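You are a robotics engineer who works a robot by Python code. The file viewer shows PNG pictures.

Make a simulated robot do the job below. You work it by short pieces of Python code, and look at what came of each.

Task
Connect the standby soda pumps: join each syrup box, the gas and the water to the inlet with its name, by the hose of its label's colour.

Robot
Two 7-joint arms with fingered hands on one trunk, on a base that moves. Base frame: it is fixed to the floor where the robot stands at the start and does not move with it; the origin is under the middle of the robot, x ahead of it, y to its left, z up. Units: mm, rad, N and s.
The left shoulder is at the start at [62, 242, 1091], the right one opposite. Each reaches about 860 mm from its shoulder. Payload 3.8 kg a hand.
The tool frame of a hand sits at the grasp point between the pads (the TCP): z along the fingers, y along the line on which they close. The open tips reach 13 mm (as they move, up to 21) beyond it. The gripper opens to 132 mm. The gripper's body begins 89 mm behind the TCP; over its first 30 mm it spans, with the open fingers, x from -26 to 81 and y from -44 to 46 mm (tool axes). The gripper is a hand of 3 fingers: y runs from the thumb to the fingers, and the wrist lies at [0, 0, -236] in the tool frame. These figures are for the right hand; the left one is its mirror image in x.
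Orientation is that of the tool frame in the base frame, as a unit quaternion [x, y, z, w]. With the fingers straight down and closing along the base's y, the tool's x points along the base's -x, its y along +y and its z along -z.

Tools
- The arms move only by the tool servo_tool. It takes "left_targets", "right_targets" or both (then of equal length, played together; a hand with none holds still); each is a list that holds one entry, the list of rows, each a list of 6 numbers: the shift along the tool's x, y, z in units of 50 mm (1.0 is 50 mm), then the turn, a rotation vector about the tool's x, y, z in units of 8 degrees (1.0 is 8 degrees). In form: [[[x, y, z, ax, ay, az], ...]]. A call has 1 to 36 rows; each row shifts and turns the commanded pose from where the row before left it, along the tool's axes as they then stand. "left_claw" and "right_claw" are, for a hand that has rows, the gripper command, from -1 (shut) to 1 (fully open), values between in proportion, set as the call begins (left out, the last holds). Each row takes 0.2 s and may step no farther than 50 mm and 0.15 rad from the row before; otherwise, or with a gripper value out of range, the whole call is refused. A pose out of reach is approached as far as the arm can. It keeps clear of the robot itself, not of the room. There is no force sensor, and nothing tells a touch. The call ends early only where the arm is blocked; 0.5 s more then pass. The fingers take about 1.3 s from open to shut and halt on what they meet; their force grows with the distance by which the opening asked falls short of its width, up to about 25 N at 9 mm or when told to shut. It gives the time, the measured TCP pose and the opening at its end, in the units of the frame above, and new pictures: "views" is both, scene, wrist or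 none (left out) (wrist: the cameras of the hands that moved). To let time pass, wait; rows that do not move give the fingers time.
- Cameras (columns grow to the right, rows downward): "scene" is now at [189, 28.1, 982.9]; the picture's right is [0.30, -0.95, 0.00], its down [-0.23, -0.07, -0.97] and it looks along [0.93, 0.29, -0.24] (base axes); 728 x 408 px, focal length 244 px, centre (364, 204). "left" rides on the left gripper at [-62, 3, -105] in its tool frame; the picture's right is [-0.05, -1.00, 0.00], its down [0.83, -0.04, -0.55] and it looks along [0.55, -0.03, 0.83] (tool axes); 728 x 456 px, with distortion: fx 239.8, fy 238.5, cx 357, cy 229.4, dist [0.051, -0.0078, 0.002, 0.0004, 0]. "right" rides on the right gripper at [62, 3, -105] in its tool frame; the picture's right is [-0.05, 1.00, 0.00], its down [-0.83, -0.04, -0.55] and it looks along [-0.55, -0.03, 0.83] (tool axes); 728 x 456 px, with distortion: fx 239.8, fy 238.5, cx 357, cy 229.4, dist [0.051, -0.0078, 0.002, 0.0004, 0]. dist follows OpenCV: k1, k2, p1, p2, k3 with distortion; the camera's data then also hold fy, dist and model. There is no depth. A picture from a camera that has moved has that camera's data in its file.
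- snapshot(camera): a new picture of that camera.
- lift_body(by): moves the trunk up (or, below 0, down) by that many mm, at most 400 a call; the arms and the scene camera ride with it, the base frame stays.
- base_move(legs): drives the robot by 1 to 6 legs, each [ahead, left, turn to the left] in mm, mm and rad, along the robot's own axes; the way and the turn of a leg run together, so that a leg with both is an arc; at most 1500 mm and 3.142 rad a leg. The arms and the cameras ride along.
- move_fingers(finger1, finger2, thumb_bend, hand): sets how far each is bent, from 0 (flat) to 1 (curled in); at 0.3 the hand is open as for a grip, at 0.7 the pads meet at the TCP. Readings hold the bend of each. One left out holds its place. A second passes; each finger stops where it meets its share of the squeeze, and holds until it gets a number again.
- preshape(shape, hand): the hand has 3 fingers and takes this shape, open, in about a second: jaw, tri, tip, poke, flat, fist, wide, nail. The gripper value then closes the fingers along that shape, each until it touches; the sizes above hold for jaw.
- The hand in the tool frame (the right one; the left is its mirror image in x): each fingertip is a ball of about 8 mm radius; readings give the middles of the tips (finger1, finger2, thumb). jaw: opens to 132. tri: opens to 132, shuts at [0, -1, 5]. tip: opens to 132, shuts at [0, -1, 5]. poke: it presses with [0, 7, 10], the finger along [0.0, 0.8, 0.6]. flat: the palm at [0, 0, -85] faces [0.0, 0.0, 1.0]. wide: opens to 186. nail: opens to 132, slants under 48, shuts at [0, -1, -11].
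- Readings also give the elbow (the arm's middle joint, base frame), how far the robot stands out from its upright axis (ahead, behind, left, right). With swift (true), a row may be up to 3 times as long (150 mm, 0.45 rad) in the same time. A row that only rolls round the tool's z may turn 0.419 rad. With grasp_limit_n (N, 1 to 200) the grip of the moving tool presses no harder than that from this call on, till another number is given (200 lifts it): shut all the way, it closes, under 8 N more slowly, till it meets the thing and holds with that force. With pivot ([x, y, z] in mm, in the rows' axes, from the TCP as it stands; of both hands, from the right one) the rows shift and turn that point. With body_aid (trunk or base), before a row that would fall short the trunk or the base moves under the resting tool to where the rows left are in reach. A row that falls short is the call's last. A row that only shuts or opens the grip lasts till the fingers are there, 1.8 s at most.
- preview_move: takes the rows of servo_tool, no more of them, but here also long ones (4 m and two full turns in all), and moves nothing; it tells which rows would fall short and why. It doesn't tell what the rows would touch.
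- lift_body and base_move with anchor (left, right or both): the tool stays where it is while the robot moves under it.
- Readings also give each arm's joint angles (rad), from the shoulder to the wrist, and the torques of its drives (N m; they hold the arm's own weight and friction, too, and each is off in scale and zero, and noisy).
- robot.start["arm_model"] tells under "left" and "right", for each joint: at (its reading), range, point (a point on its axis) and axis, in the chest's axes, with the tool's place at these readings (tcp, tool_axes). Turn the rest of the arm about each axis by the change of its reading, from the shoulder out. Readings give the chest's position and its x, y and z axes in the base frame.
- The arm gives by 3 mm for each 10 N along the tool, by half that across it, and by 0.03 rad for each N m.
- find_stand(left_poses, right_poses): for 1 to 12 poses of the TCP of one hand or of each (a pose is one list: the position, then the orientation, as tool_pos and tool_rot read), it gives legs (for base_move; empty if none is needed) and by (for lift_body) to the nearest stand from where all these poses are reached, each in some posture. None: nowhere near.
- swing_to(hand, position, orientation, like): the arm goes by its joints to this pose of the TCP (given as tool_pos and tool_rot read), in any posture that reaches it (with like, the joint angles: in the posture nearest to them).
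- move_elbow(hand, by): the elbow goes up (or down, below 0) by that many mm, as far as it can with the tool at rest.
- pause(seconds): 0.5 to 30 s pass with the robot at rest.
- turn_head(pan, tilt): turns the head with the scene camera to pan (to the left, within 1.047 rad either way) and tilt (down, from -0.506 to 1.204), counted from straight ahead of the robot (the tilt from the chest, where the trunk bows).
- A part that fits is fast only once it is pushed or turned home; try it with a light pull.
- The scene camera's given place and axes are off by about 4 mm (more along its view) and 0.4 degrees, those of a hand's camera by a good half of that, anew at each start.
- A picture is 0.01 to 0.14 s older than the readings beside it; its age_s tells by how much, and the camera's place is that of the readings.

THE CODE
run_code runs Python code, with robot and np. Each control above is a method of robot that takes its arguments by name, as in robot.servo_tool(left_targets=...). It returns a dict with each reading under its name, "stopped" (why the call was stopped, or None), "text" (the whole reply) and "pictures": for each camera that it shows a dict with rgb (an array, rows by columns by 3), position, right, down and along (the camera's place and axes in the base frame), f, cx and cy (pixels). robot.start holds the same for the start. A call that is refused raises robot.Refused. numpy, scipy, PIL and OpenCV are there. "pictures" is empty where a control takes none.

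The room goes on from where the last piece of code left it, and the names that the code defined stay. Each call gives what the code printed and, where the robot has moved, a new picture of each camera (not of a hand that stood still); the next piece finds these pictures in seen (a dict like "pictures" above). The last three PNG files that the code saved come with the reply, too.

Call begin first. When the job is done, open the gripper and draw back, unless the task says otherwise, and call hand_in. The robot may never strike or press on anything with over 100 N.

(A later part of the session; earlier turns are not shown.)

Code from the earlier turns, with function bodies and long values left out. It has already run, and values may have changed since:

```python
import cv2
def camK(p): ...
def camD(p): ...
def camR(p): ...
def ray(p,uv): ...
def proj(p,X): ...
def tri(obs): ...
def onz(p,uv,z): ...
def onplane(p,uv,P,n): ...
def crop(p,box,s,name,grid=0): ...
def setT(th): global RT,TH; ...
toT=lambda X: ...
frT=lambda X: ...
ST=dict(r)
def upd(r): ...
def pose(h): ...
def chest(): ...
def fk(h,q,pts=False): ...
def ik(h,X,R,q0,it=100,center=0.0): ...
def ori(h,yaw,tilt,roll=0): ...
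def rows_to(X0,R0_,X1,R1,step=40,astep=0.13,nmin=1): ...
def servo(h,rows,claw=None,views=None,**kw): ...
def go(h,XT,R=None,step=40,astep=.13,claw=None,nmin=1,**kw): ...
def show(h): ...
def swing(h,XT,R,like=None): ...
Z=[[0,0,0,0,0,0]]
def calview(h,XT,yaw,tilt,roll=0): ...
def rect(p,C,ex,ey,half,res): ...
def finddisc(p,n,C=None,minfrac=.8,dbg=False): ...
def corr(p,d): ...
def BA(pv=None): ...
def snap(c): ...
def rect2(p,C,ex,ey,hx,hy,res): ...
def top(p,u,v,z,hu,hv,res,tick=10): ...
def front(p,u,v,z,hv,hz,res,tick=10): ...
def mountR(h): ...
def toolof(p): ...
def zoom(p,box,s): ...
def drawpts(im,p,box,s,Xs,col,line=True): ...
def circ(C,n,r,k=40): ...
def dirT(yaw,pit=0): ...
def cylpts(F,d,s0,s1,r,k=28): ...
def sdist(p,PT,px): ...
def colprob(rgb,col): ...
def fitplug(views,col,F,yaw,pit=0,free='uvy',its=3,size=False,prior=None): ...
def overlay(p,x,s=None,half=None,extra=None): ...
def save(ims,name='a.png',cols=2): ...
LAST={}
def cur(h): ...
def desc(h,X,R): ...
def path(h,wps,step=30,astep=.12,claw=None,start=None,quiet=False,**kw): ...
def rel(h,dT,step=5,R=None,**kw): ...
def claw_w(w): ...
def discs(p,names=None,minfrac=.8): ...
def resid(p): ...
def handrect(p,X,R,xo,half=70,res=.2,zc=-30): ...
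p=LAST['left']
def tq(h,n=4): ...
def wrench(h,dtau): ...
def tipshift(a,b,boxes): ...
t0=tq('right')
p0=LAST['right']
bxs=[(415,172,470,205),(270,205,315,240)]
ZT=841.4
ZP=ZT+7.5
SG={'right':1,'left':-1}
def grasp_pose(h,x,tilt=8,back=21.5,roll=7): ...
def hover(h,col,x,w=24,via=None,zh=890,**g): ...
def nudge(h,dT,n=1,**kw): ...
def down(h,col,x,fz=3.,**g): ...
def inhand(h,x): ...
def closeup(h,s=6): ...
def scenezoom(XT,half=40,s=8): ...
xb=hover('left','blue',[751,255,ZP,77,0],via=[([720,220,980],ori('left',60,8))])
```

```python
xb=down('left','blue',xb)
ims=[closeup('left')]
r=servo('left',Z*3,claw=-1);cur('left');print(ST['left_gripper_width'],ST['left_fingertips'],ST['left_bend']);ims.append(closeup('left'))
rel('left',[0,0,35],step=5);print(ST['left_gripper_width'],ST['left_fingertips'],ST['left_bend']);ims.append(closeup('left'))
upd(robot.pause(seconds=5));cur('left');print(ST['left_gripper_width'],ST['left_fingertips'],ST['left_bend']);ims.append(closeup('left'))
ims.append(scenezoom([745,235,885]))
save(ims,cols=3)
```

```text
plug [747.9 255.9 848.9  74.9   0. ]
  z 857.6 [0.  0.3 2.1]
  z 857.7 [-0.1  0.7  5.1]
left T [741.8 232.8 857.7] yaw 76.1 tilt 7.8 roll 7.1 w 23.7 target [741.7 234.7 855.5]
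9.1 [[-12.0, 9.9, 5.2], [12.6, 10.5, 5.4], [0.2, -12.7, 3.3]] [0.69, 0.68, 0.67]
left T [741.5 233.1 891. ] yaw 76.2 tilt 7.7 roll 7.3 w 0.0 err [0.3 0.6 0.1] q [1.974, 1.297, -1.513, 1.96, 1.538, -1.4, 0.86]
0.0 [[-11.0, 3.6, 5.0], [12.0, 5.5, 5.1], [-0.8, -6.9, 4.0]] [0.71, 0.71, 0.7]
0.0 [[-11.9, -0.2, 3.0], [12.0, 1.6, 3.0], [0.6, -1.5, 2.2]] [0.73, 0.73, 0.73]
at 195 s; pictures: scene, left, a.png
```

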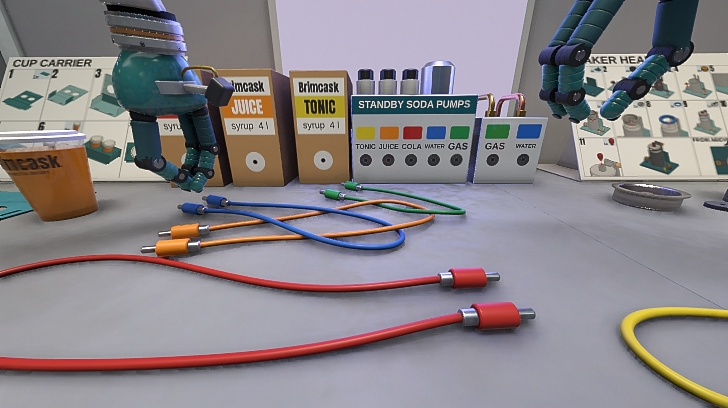

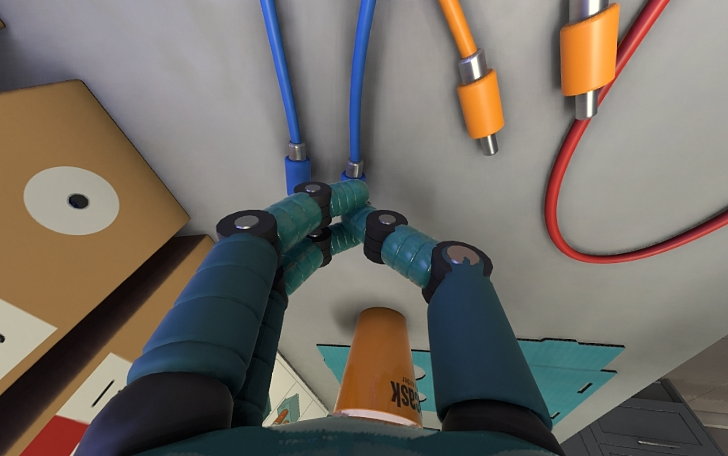

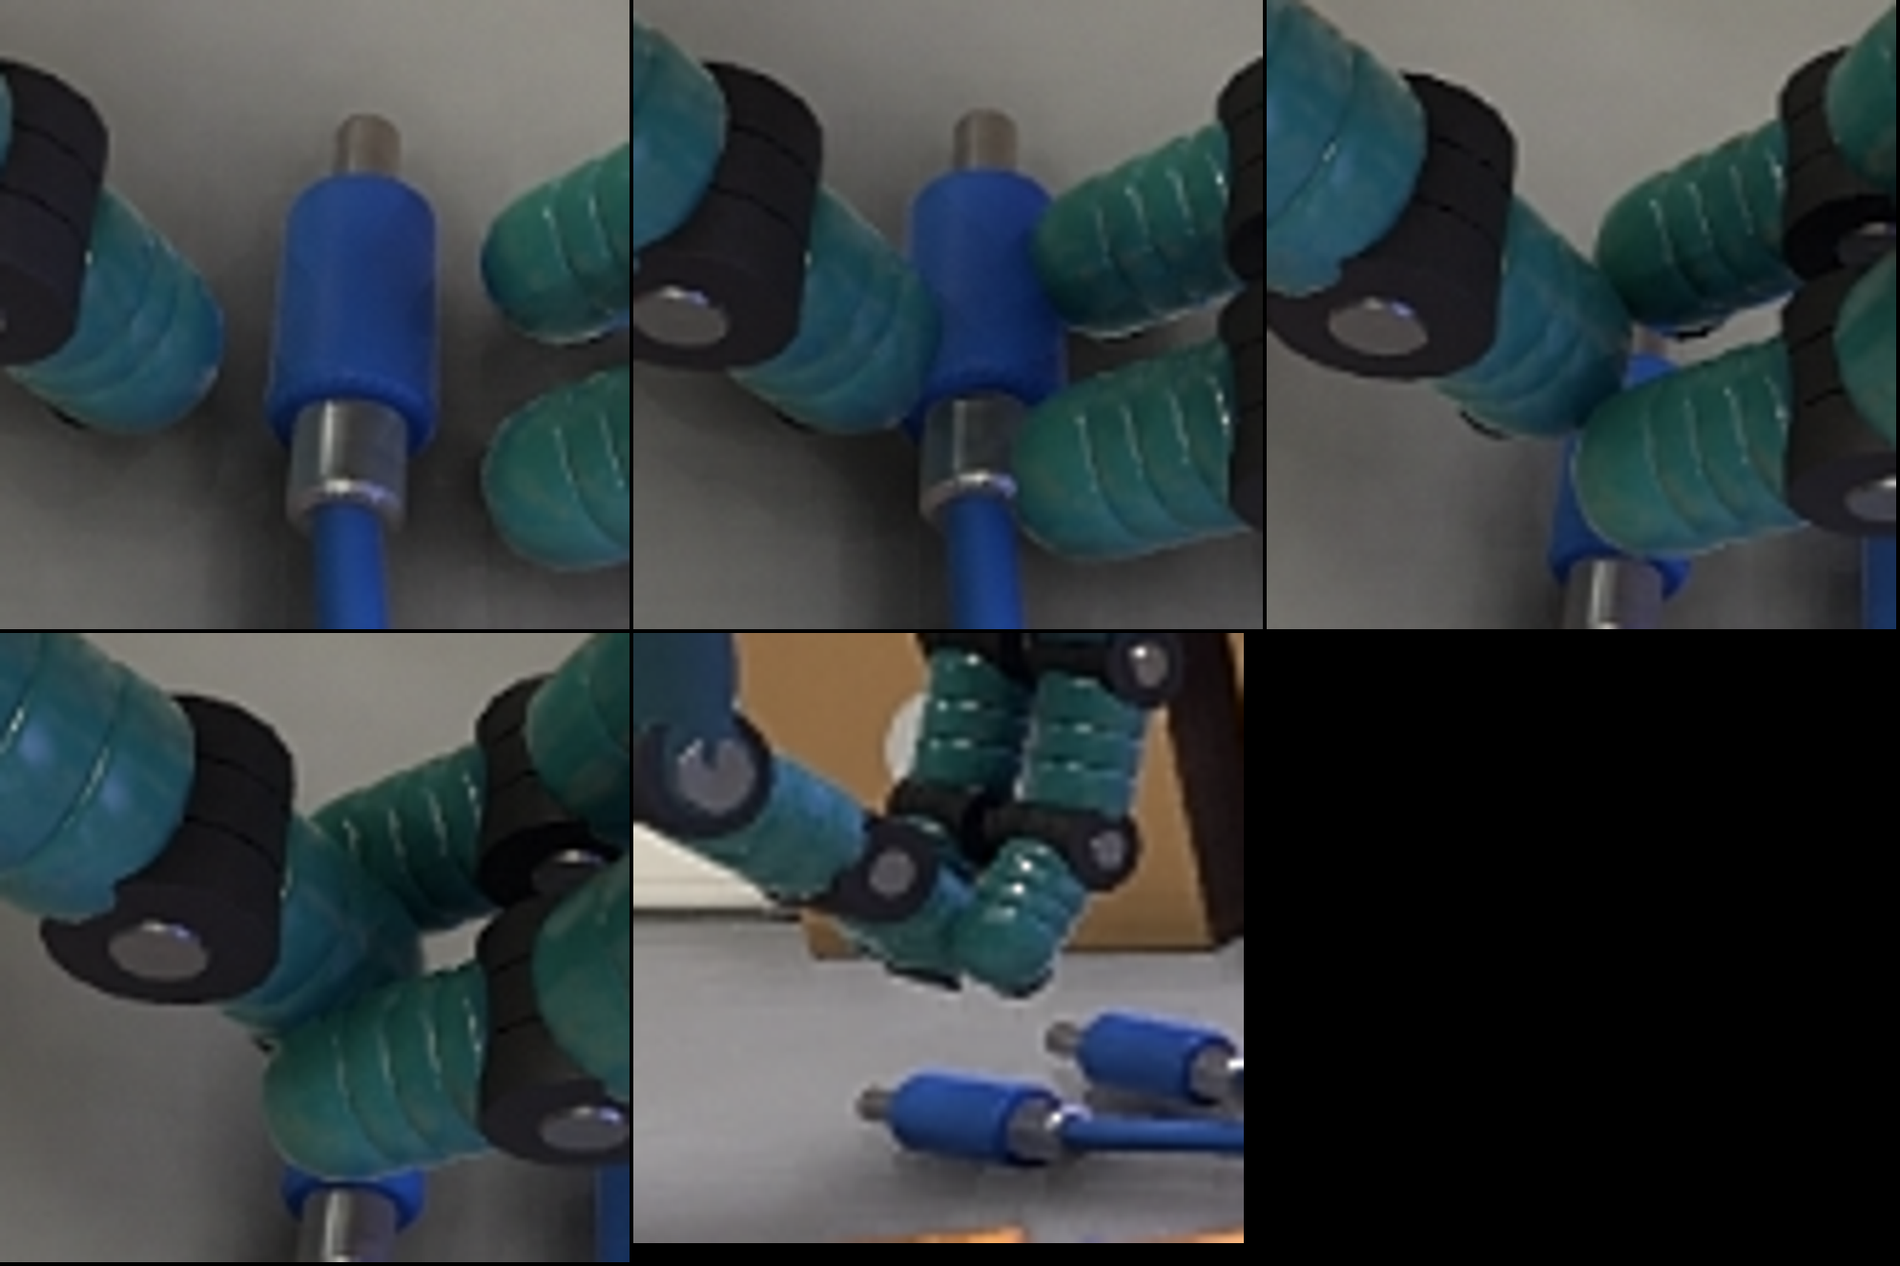

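```python
servo('left',Z,claw=claw_w(24))
def touch(h,fz=2.5,n=8,st=1.2):
    t0=tq(h)
    for i in range(n):
        Xc,Rc=nudge(h,[0,0,-st]);F=wrench(h,tq(h,3)-t0)
        if F[2]>fz:break
    return toT(Xc),F
for tilt,roll in((0,0),(8,0),(8,7),(8,14)):
    X,R=grasp_pose('left',[695,325,ZP,76,0],tilt=tilt,roll=roll)
    path('left',[(X+[0,0,25],R),(X+[0,0,5],R,6)],quiet=True)
    Xc,F=touch('left');print(tilt,roll,'model z %.1f'%X[2],Xc.round(1),ST['left_tool_pos'][2],F.round(1))
    rel('left',[0,0,20],step=10,quiet=True)
```

```text
0 0 model z 854.5 [689.6 304.1 854.3] 854.9 [0.6 0.8 3.9]
8 0 model z 856.1 [690.1 302.3 855.8] 856.5 [0.6 0.2 3.7]
8 7 model z 855.5 [689.2 303.7 858.6] 857.4 [0.8 0.2 3. ]
8 14 model z 857.8 [689.3 304.  860.3] 859.0 [-0.2  0.5  2.8]
at 258 s; pictures: scene, left
```

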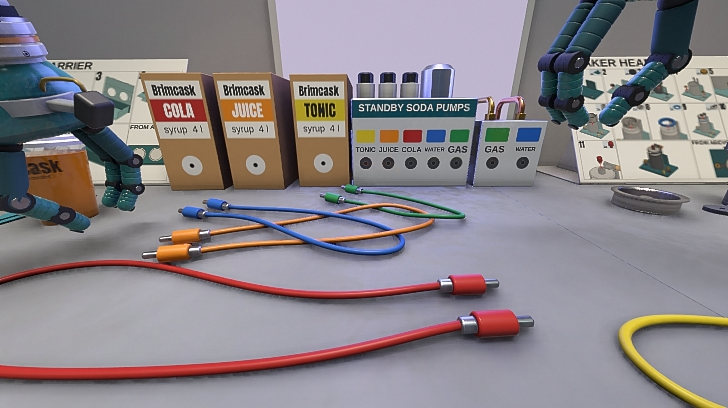

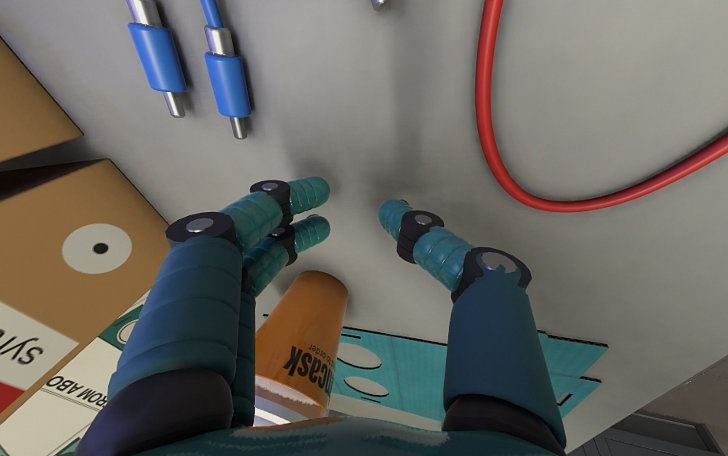

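```python
def grasp_pose(h,x,tilt=8,back=21.5,roll=2):
    d=dirT(x[3]);R=ori(h,x[3],tilt,roll*SG[h]);Rt=RT.T@R
    X=np.array(x[:3],float)-d*back;X[2]=ZP
    X=X-Rt@np.array([0,0,4.5])
    lo=min((Rt@np.array(f))[2] for f in([12,19,5],[-12,19,5],[0,-24,5.2]))
    X[2]=ZT+8.0-lo
    return X,R
xb=hover('left','blue',[788,241,ZP,72,0],via=[([700,290,920],ori('left',74,8))],w=23)
xb=down('left','blue',xb)
ims=[closeup('left')]
def gs(h):
    f=np.array(ST[h+'_fingertips']);return 'w %.1f'%ST[h+'_gripper_width'],f[:,1],f[:,2],ST[h+'_bend']
print(gs('left'))
for lim in(3,6,10):
    r=servo('left',Z*3,claw=-1,grasp_limit_n=lim);upd(robot.pause(seconds=1));X,R=cur('left');print(lim,gs('left'),toT(X).round(1));ims.append(closeup('left'))
save(ims,cols=2)
```

```text
left T [783.4 220.  889.5] yaw 72.0 tilt 8.0 roll 2.0 w 22.7 err [ 2.4 -0.1 -0.5] q [1.943, 1.129, -1.484, 1.681, 1.593, -1.478, 0.661]
plug [788.7 240.7 848.9  72.7   0. ]
plug [788.3 239.  848.9  72.7   0. ]
  z 860.5 [ 0.2  0.1 -0. ]
  z 858.1 [ 0.3 -0.1 -0.2]
  z 857.8 [ 0.1 -0.2 -0.2]
  z 856.3 [-0.  -0.2  0.2]
  z 856.0 [-0.4  0.6  4.6]
left T [780. 219. 856.] yaw 73.5 tilt 8.0 roll 1.9 w 23.3 target [781.6 217.9 855.4]
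('w 23.3', array([ 19.3,  19.7, -19.5]), array([4.9, 5.2, 3.8]), [0.63, 0.63, 0.63])
3 ('w 13.7', array([ 10.9,  13.1, -16.3]), array([4.6, 4.8, 3.3]), [0.68, 0.67, 0.65]) [781.7 219.  855. ]
6 ('w 13.6', array([ 10.9,  13.1, -15.2]), array([4.6, 4.8, 2.8]), [0.69, 0.67, 0.65]) [781.9 218.9 855. ]
10 ('w 12.7', array([ 10.9,  12.3, -15.2]), array([4.6, 3.8, 2.8]), [0.69, 0.68, 0.66]) [782.  218.9 855.1]
at 285 s; pictures: scene, left, a.png
```

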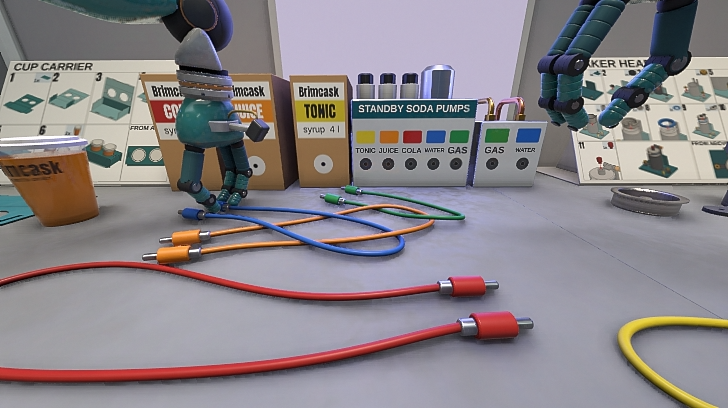

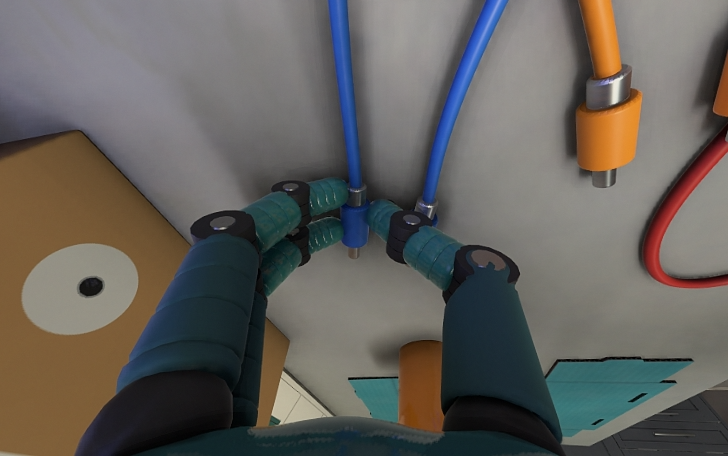

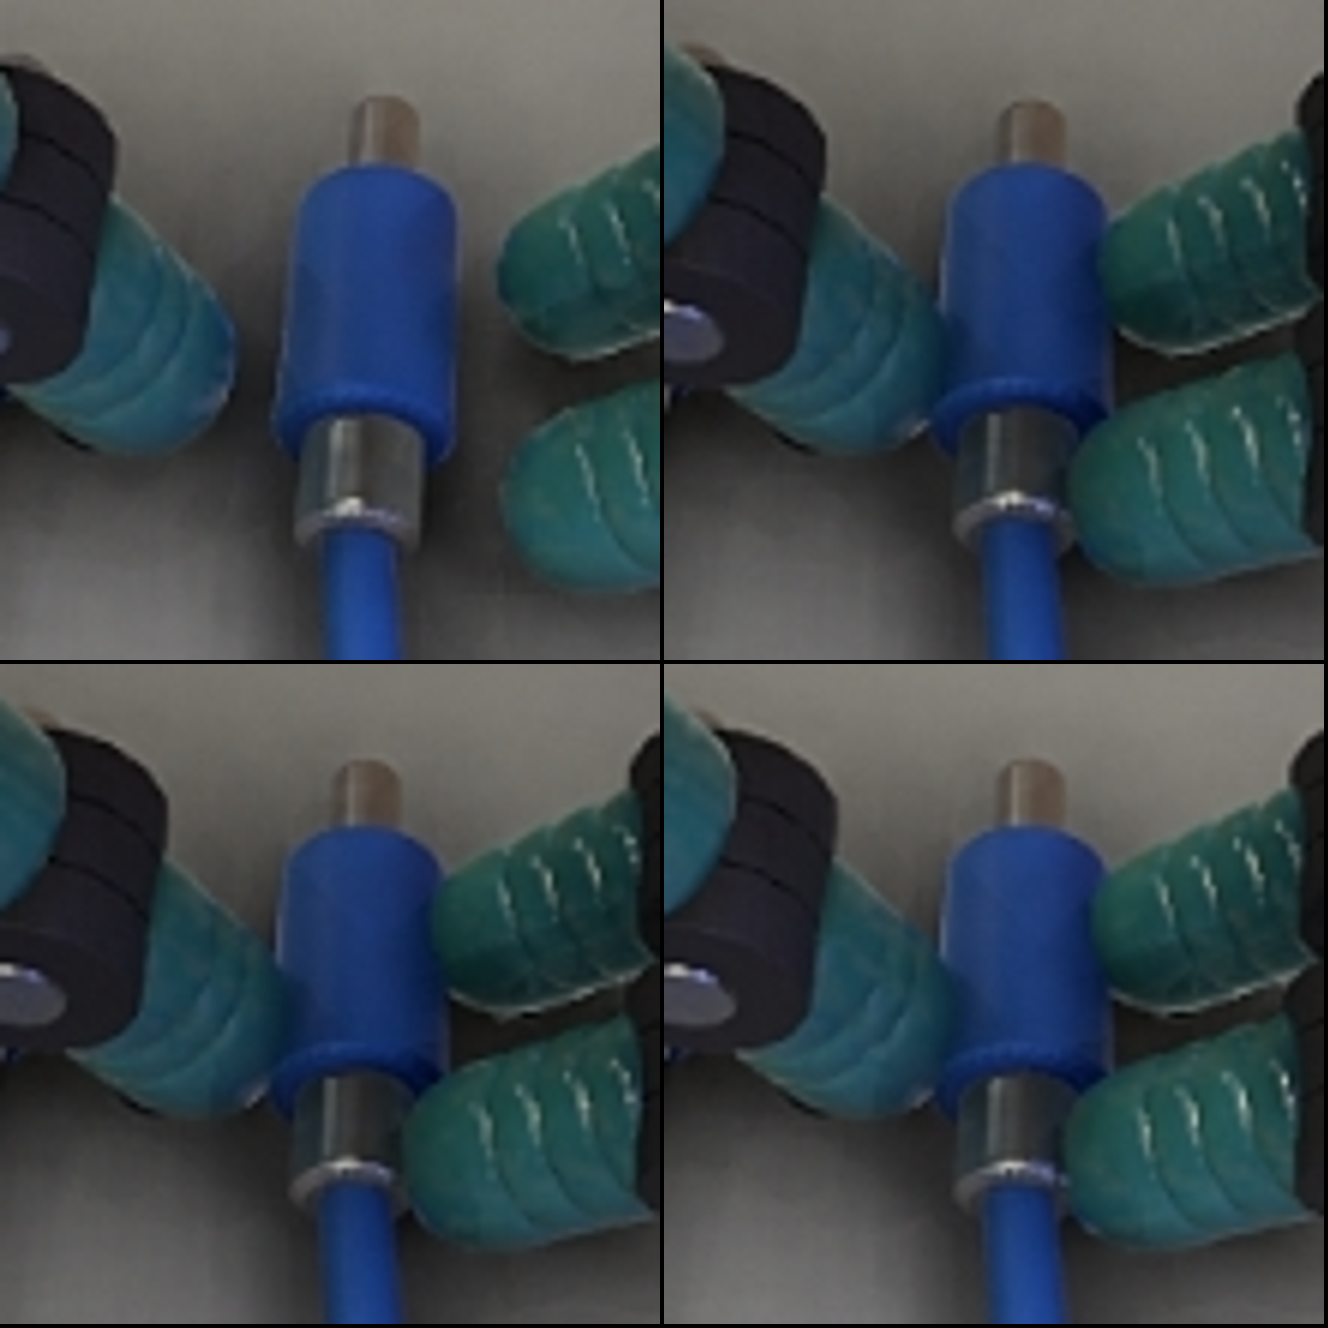

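```python
ims=[]
rel('left',[0,0,12],step=4);print(gs('left'));ims.append(closeup('left'))
upd(robot.pause(seconds=10));cur('left');print(gs('left'));ims.append(closeup('left'))
for lim in(15,20):
    r=servo('left',Z*3,claw=-1,grasp_limit_n=lim);upd(robot.pause(seconds=1));X,R=cur('left');print(lim,gs('left'),toT(X).round(1));ims.append(closeup('left'))
    upd(robot.pause(seconds=5));cur('left');print(gs('left'));ims.append(closeup('left'))
save(ims,cols=3)
```

```text
left T [782.1 219.1 866.2] yaw 73.5 tilt 8.0 roll 1.9 w 12.2 err [ 0.1  0.2 -0.9] q [1.909, 1.112, -1.51, 1.676, 1.566, -1.435, 0.696]
('w 12.2', array([  9.6,  12.3, -15. ]), array([4.9, 3.8, 3.8]), [0.69, 0.68, 0.66])
('w 11.5', array([  9.6,  11.8, -15. ]), array([4.9, 5.3, 3.8]), [0.69, 0.68, 0.66])
15 ('w 10.8', array([  9.6,  11.8, -15. ]), array([4.9, 5.3, 3.8]), [0.69, 0.68, 0.66]) [782.  219.1 866. ]
('w 10.8', array([  9.6,  11.8, -15. ]), array([4.9, 5.3, 3.8]), [0.69, 0.68, 0.66])
20 ('w 10.7', array([  9. ,  11. , -13.9]), array([4.3, 5.1, 4.2]), [0.69, 0.68, 0.66]) [782.  219.1 866. ]
('w 10.7', array([  9. ,  11. , -13.9]), array([4.3, 5.1, 4.2]), [0.69, 0.68, 0.66])
at 310 s; pictures: scene, left, a.png
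```

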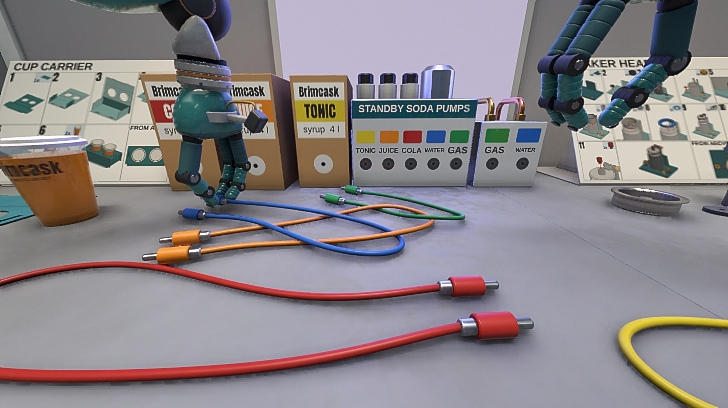

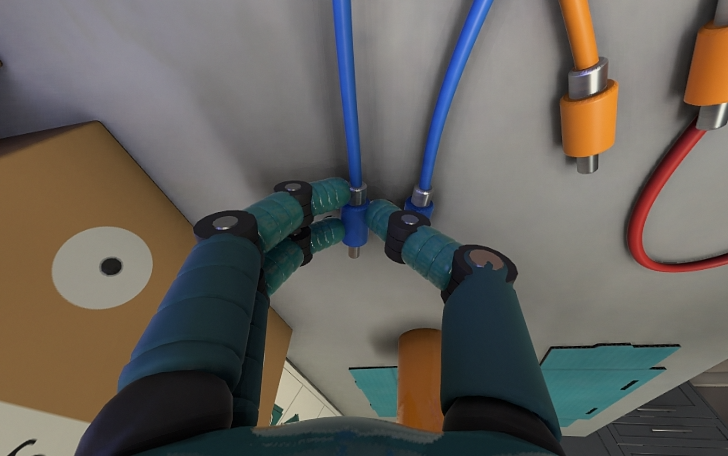

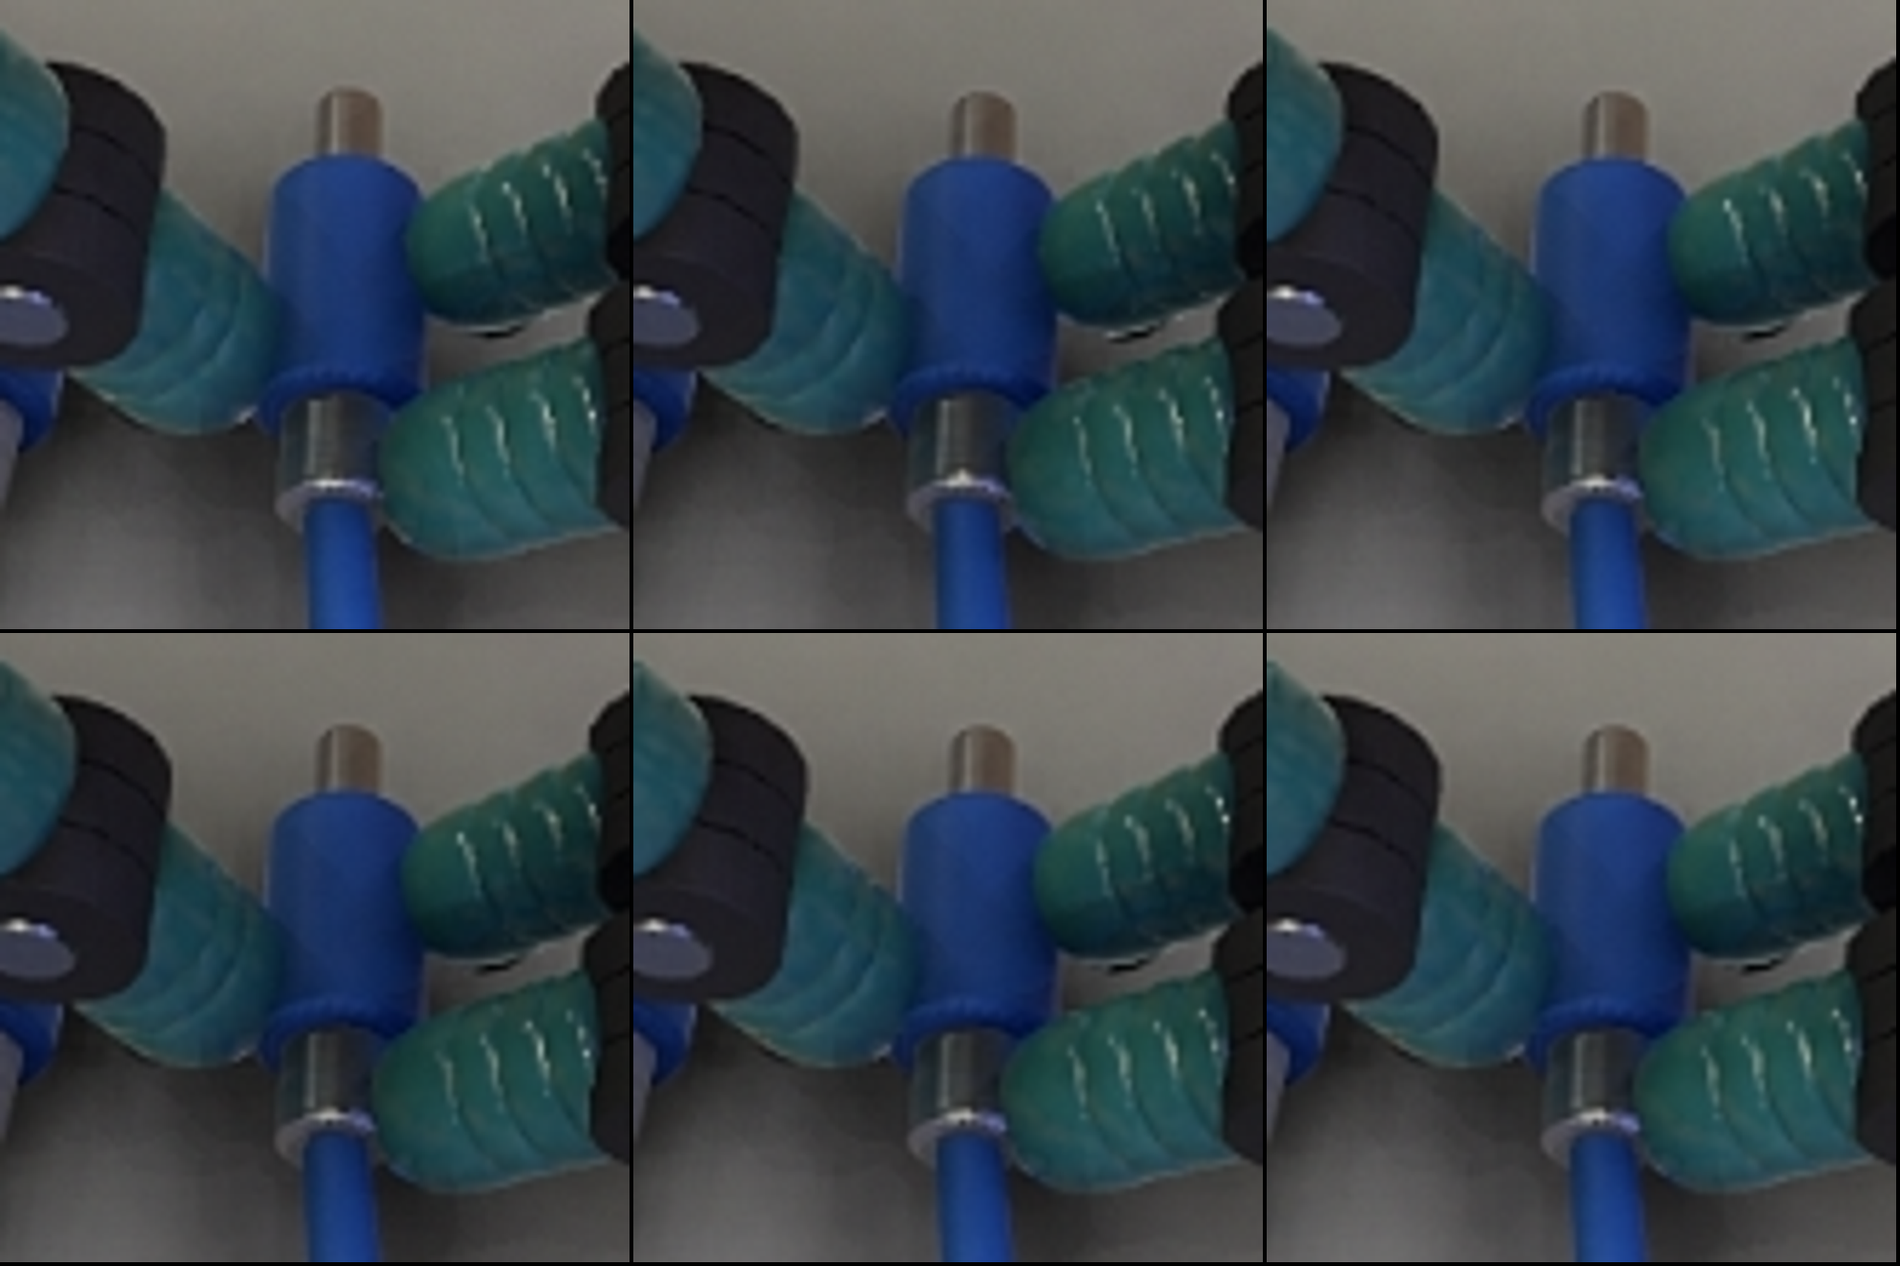

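```python
servo('left',Z,claw=-1,grasp_limit_n=14)
ims=[];sc=[]
for dz in(30,30):
    rel('left',[-5,-10,dz],step=8);print(gs('left'));ims.append(closeup('left'));sc.append(np.array(zoom(snap('scene'),(120,110,500,300),4)))
save(ims,cols=3);save(sc,'b.png',1)
```

```text
left T [776.9 210.  894.7] yaw 73.4 tilt 8.0 roll 1.8 w 10.0 err [-0.2  0.9 -1.3] q [1.95, 1.115, -1.482, 1.698, 1.599, -1.489, 0.719]
('w 10.0', array([ 10.1,  11.7, -15.4]), array([4.8, 5.3, 4.2]), [0.69, 0.68, 0.66])
left T [769.9 200.3 924.9] yaw 73.3 tilt 8.1 roll 1.8 w 10.0 err [-1.9  0.3  0.2] q [1.997, 1.117, -1.449, 1.709, 1.639, -1.55, 0.735]
('w 10.0', array([ 10.1,  11.7, -15.4]), array([4.8, 5.3, 4.2]), [0.69, 0.68, 0.66])
at 315 s; pictures: scene, left, a.png, b.png
```

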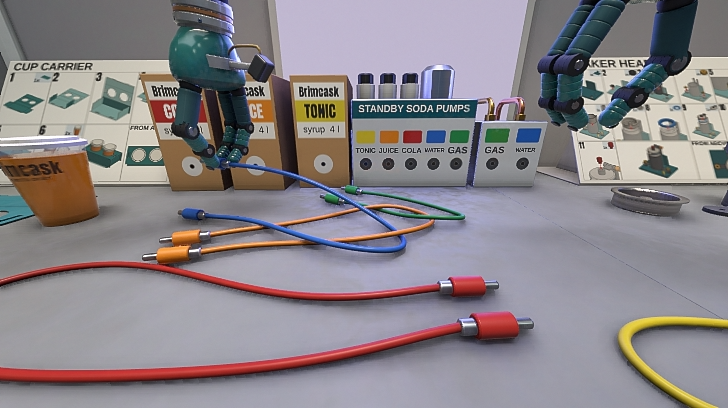

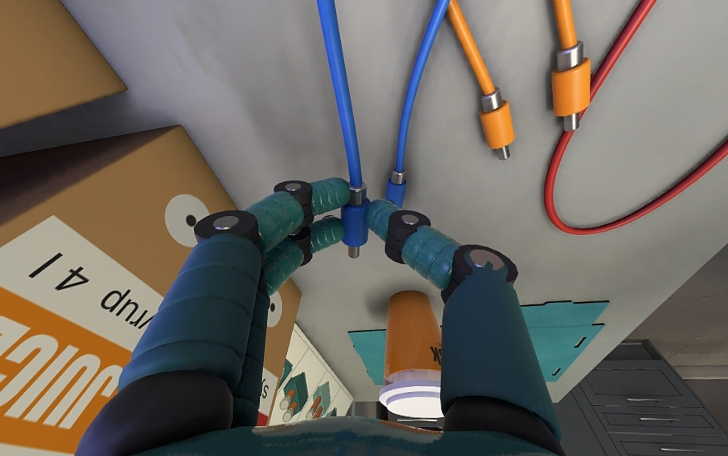

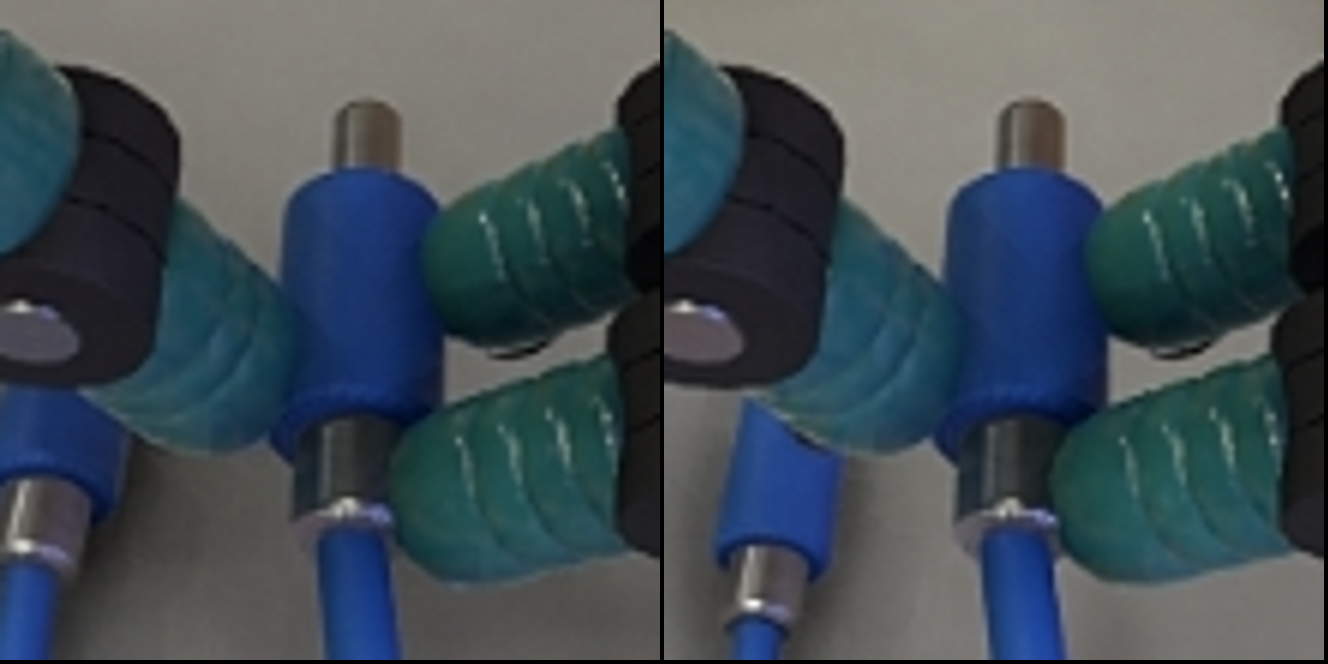

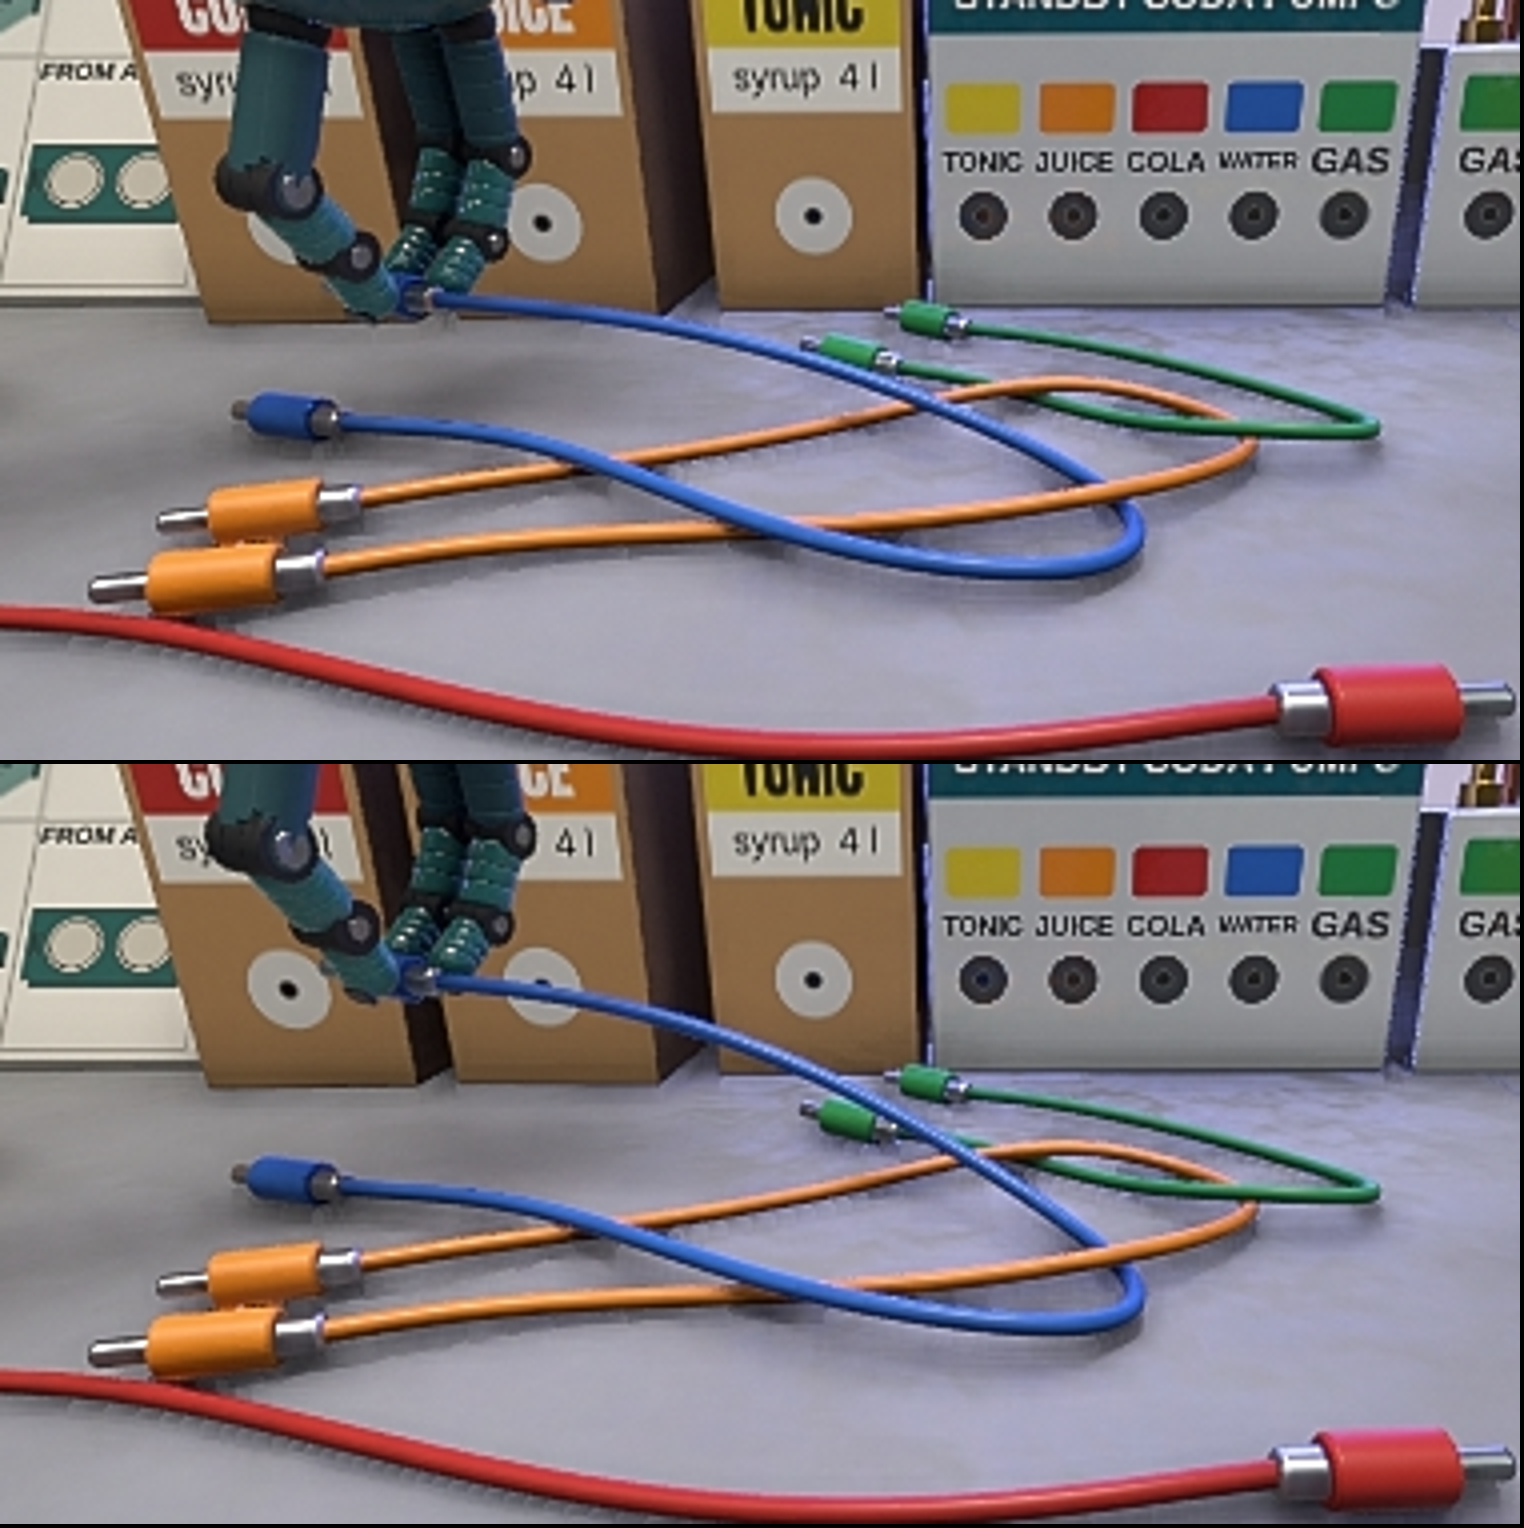

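```python
def place(h,u,v,yaw,tilt=8,roll=2,via=None,w=24):
    R=ori(h,yaw,tilt,roll*SG[h]);z=grasp_pose(h,[0,0,0,yaw],tilt=tilt,roll=roll)[0][2]
    path(h,(via or [])+[([u,v,z+18],R,10),([u,v,z+2.5],R,4)],astep=.08)
    servo(h,Z*3,claw=claw_w(w));upd(robot.pause(seconds=.5))
    rel(h,[0,0,45],step=8,quiet=True)
place('left',808,208,68,via=[([800,205,900],ori('left',68,8,-2),10)])
xb=hover('left','blue',[748,255,ZP,75,0],w=24,tilt=0,back=14)
save([overlay(LAST['left'],xb)])
```

```text
left T [810.8 209.6 859.5] yaw 68.2 tilt 8.1 roll 2.1 w 10.0 err [2.8 1.6 1.6] q [1.899, 1.038, -1.499, 1.555, 1.552, -1.422, 0.559]
left T [743.3 240.9 889.2] yaw 74.9 tilt 0.1 roll 2.1 w 24.2 err [-0.9 -0.6 -0.8] q [1.916, 1.321, -1.454, 1.836, 1.702, -1.396, 0.668]
plug [754.9 255.8 848.9  73.5   0. ]
at 326 s; pictures: scene, left, a.png
```

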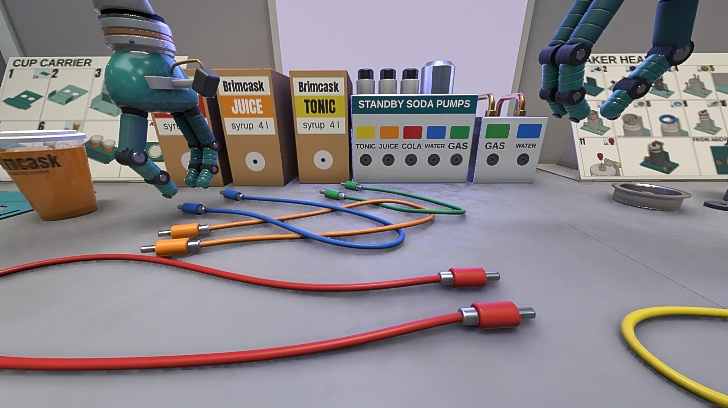

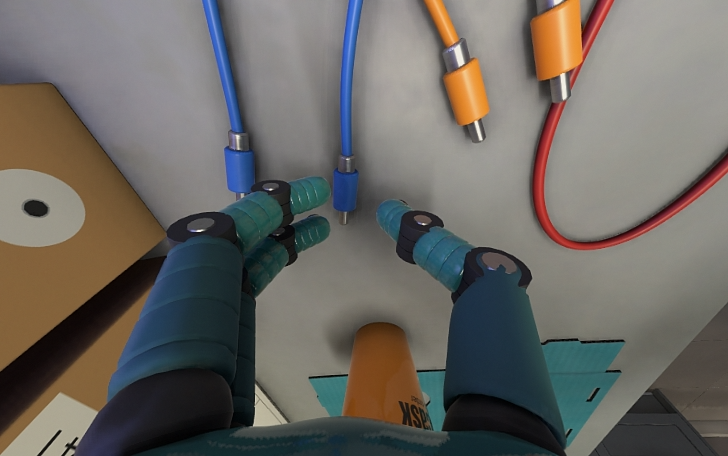

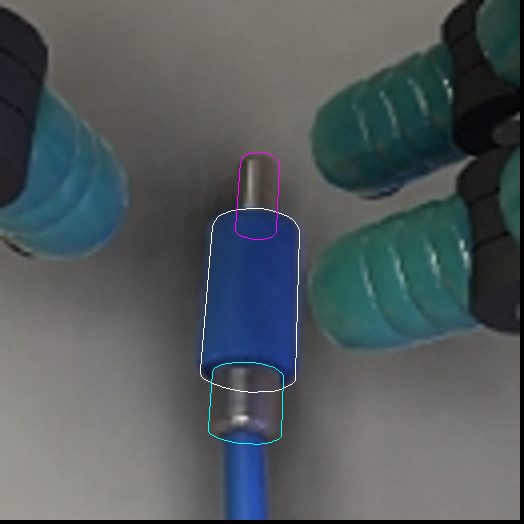

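```python
def grip(h,lim=12):
    servo(h,Z*3,claw=-1,grasp_limit_n=5);upd(robot.pause(seconds=.7))
    servo(h,Z*2,claw=-1,grasp_limit_n=lim);upd(robot.pause(seconds=.5));cur(h);a=gs(h)
    nudge(h,[0,0,14],4);print('grip',a,'->',gs(h));return ST[h+'_gripper_width']>8
xb=down('left','blue',xb,tilt=0,back=20,roll=0)
ok=grip('left');ims=[closeup('left')]
if ok:
    path('left',[([740,230,905],ori('left',76,0),8),([660,235,905],ori('left',88,0),12)],astep=.08);print(gs('left'));ims.append(closeup('left'))
    path('left',[([570,228,895],ori('left',102,0),12)],astep=.08);print(gs('left'));ims.append(closeup('left'))
save(ims,cols=3)
```

```text
plug [754.2 256.3 848.9  74.    0. ]
  z 859.0 [ 0.  -0.3 -0.2]
  z 856.3 [ 0.4 -0.2 -0.6]
  z 854.0 [ 0.1 -0.3  0.3]
  z 853.3 [ 0.9 -0.5  3.3]
left T [748.3 236.1 853.3] yaw 73.6 tilt -0.2 roll 0.0 w 24.9 target [748.5 237.1 854.6]
grip ('w 11.1', array([ 12.3,  13. , -14.1]), array([5.1, 5.3, 3.9]), [0.68, 0.67, 0.66]) -> ('w 11.1', array([ 12.3,  13. , -14.1]), array([5.1, 5.3, 3.9]), [0.68, 0.67, 0.66])
left T [657.6 232.5 904.1] yaw 88.2 tilt 0.2 roll -0.2 w 11.0 err [-2.4 -2.5 -0.9] q [1.955, 1.452, -1.433, 2.142, 1.751, -1.431, 1.079]
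('w 11.0', array([ 12.3,  13. , -14.1]), array([5.1, 5.3, 3.9]), [0.68, 0.67, 0.66])
left T [570.9 232.3 894.2] yaw 101.9 tilt -0.1 roll 0.0 w 11.0 err [ 0.9  4.3 -0.8] q [1.888, 1.566, -1.408, 2.464, 1.698, -1.377, 1.52]
('w 11.0', array([ 12.3,  13. , -14.1]), array([5.1, 5.3, 3.9]), [0.68, 0.67, 0.66])
at 353 s; pictures: scene, left, a.png
```

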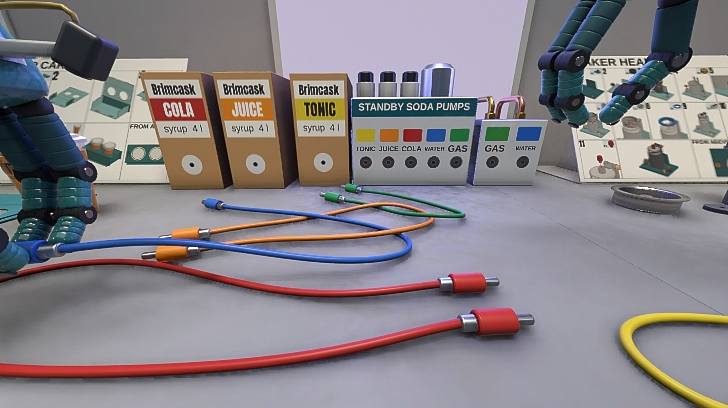

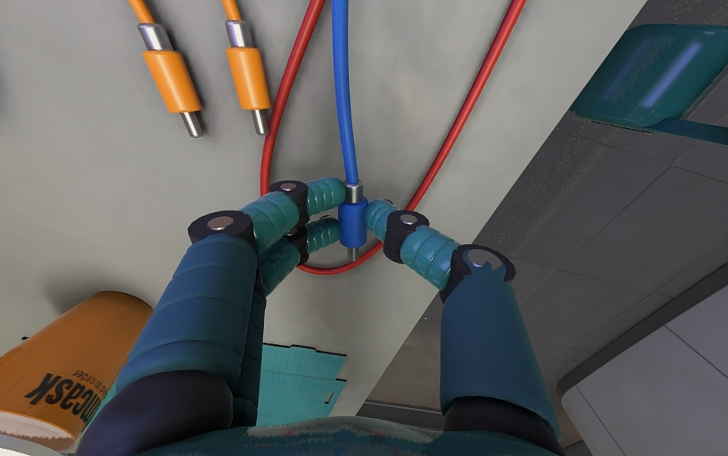

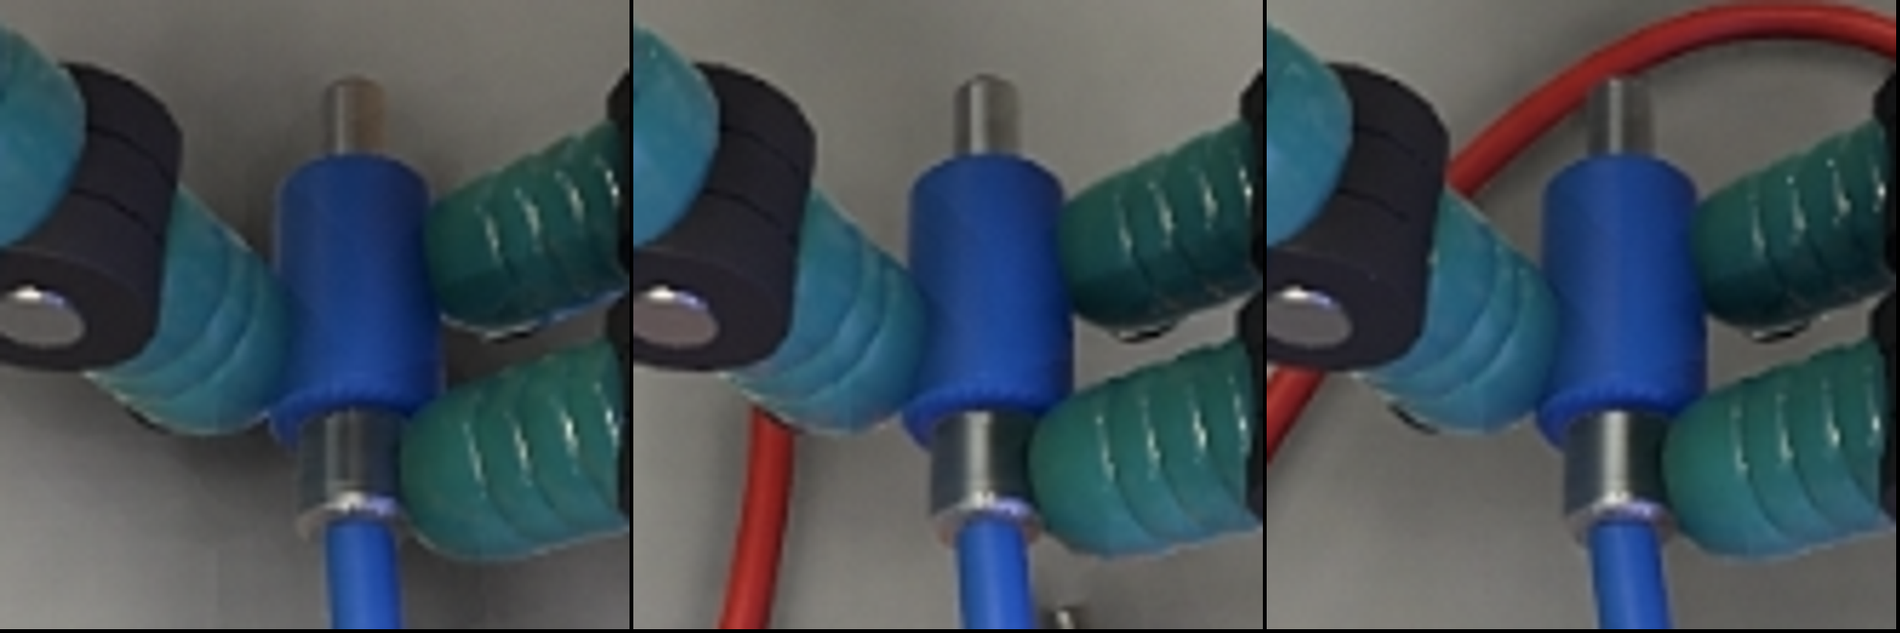

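```python
place('left',576,228,100,tilt=0,roll=0)
def survey(h='left',at=(740,80,1060),box=(700,30,210,340),tilt=-10):
    path(h,[([at[0]-40,(at[1]+toT(cur(h)[0])[1])/2,at[2]-50],ori(h,20*SG[h]*-1,0)),(list(at),ori(h,0,tilt))],claw=1,quiet=True)
    return top(LAST[h],box[0],box[1],ZP,box[2],box[3],box[3]/800,50)
save([survey(at=(700,80,1080))])
```

```text
left T [577.3 226.  859.3] yaw 100.0 tilt -0.1 roll 0.3 w 11.1 err [ 1.3 -2.   2.2] q [1.806, 1.508, -1.449, 2.449, 1.574, -1.328, 1.525]
at 363 s; pictures: scene, left, a.png
```

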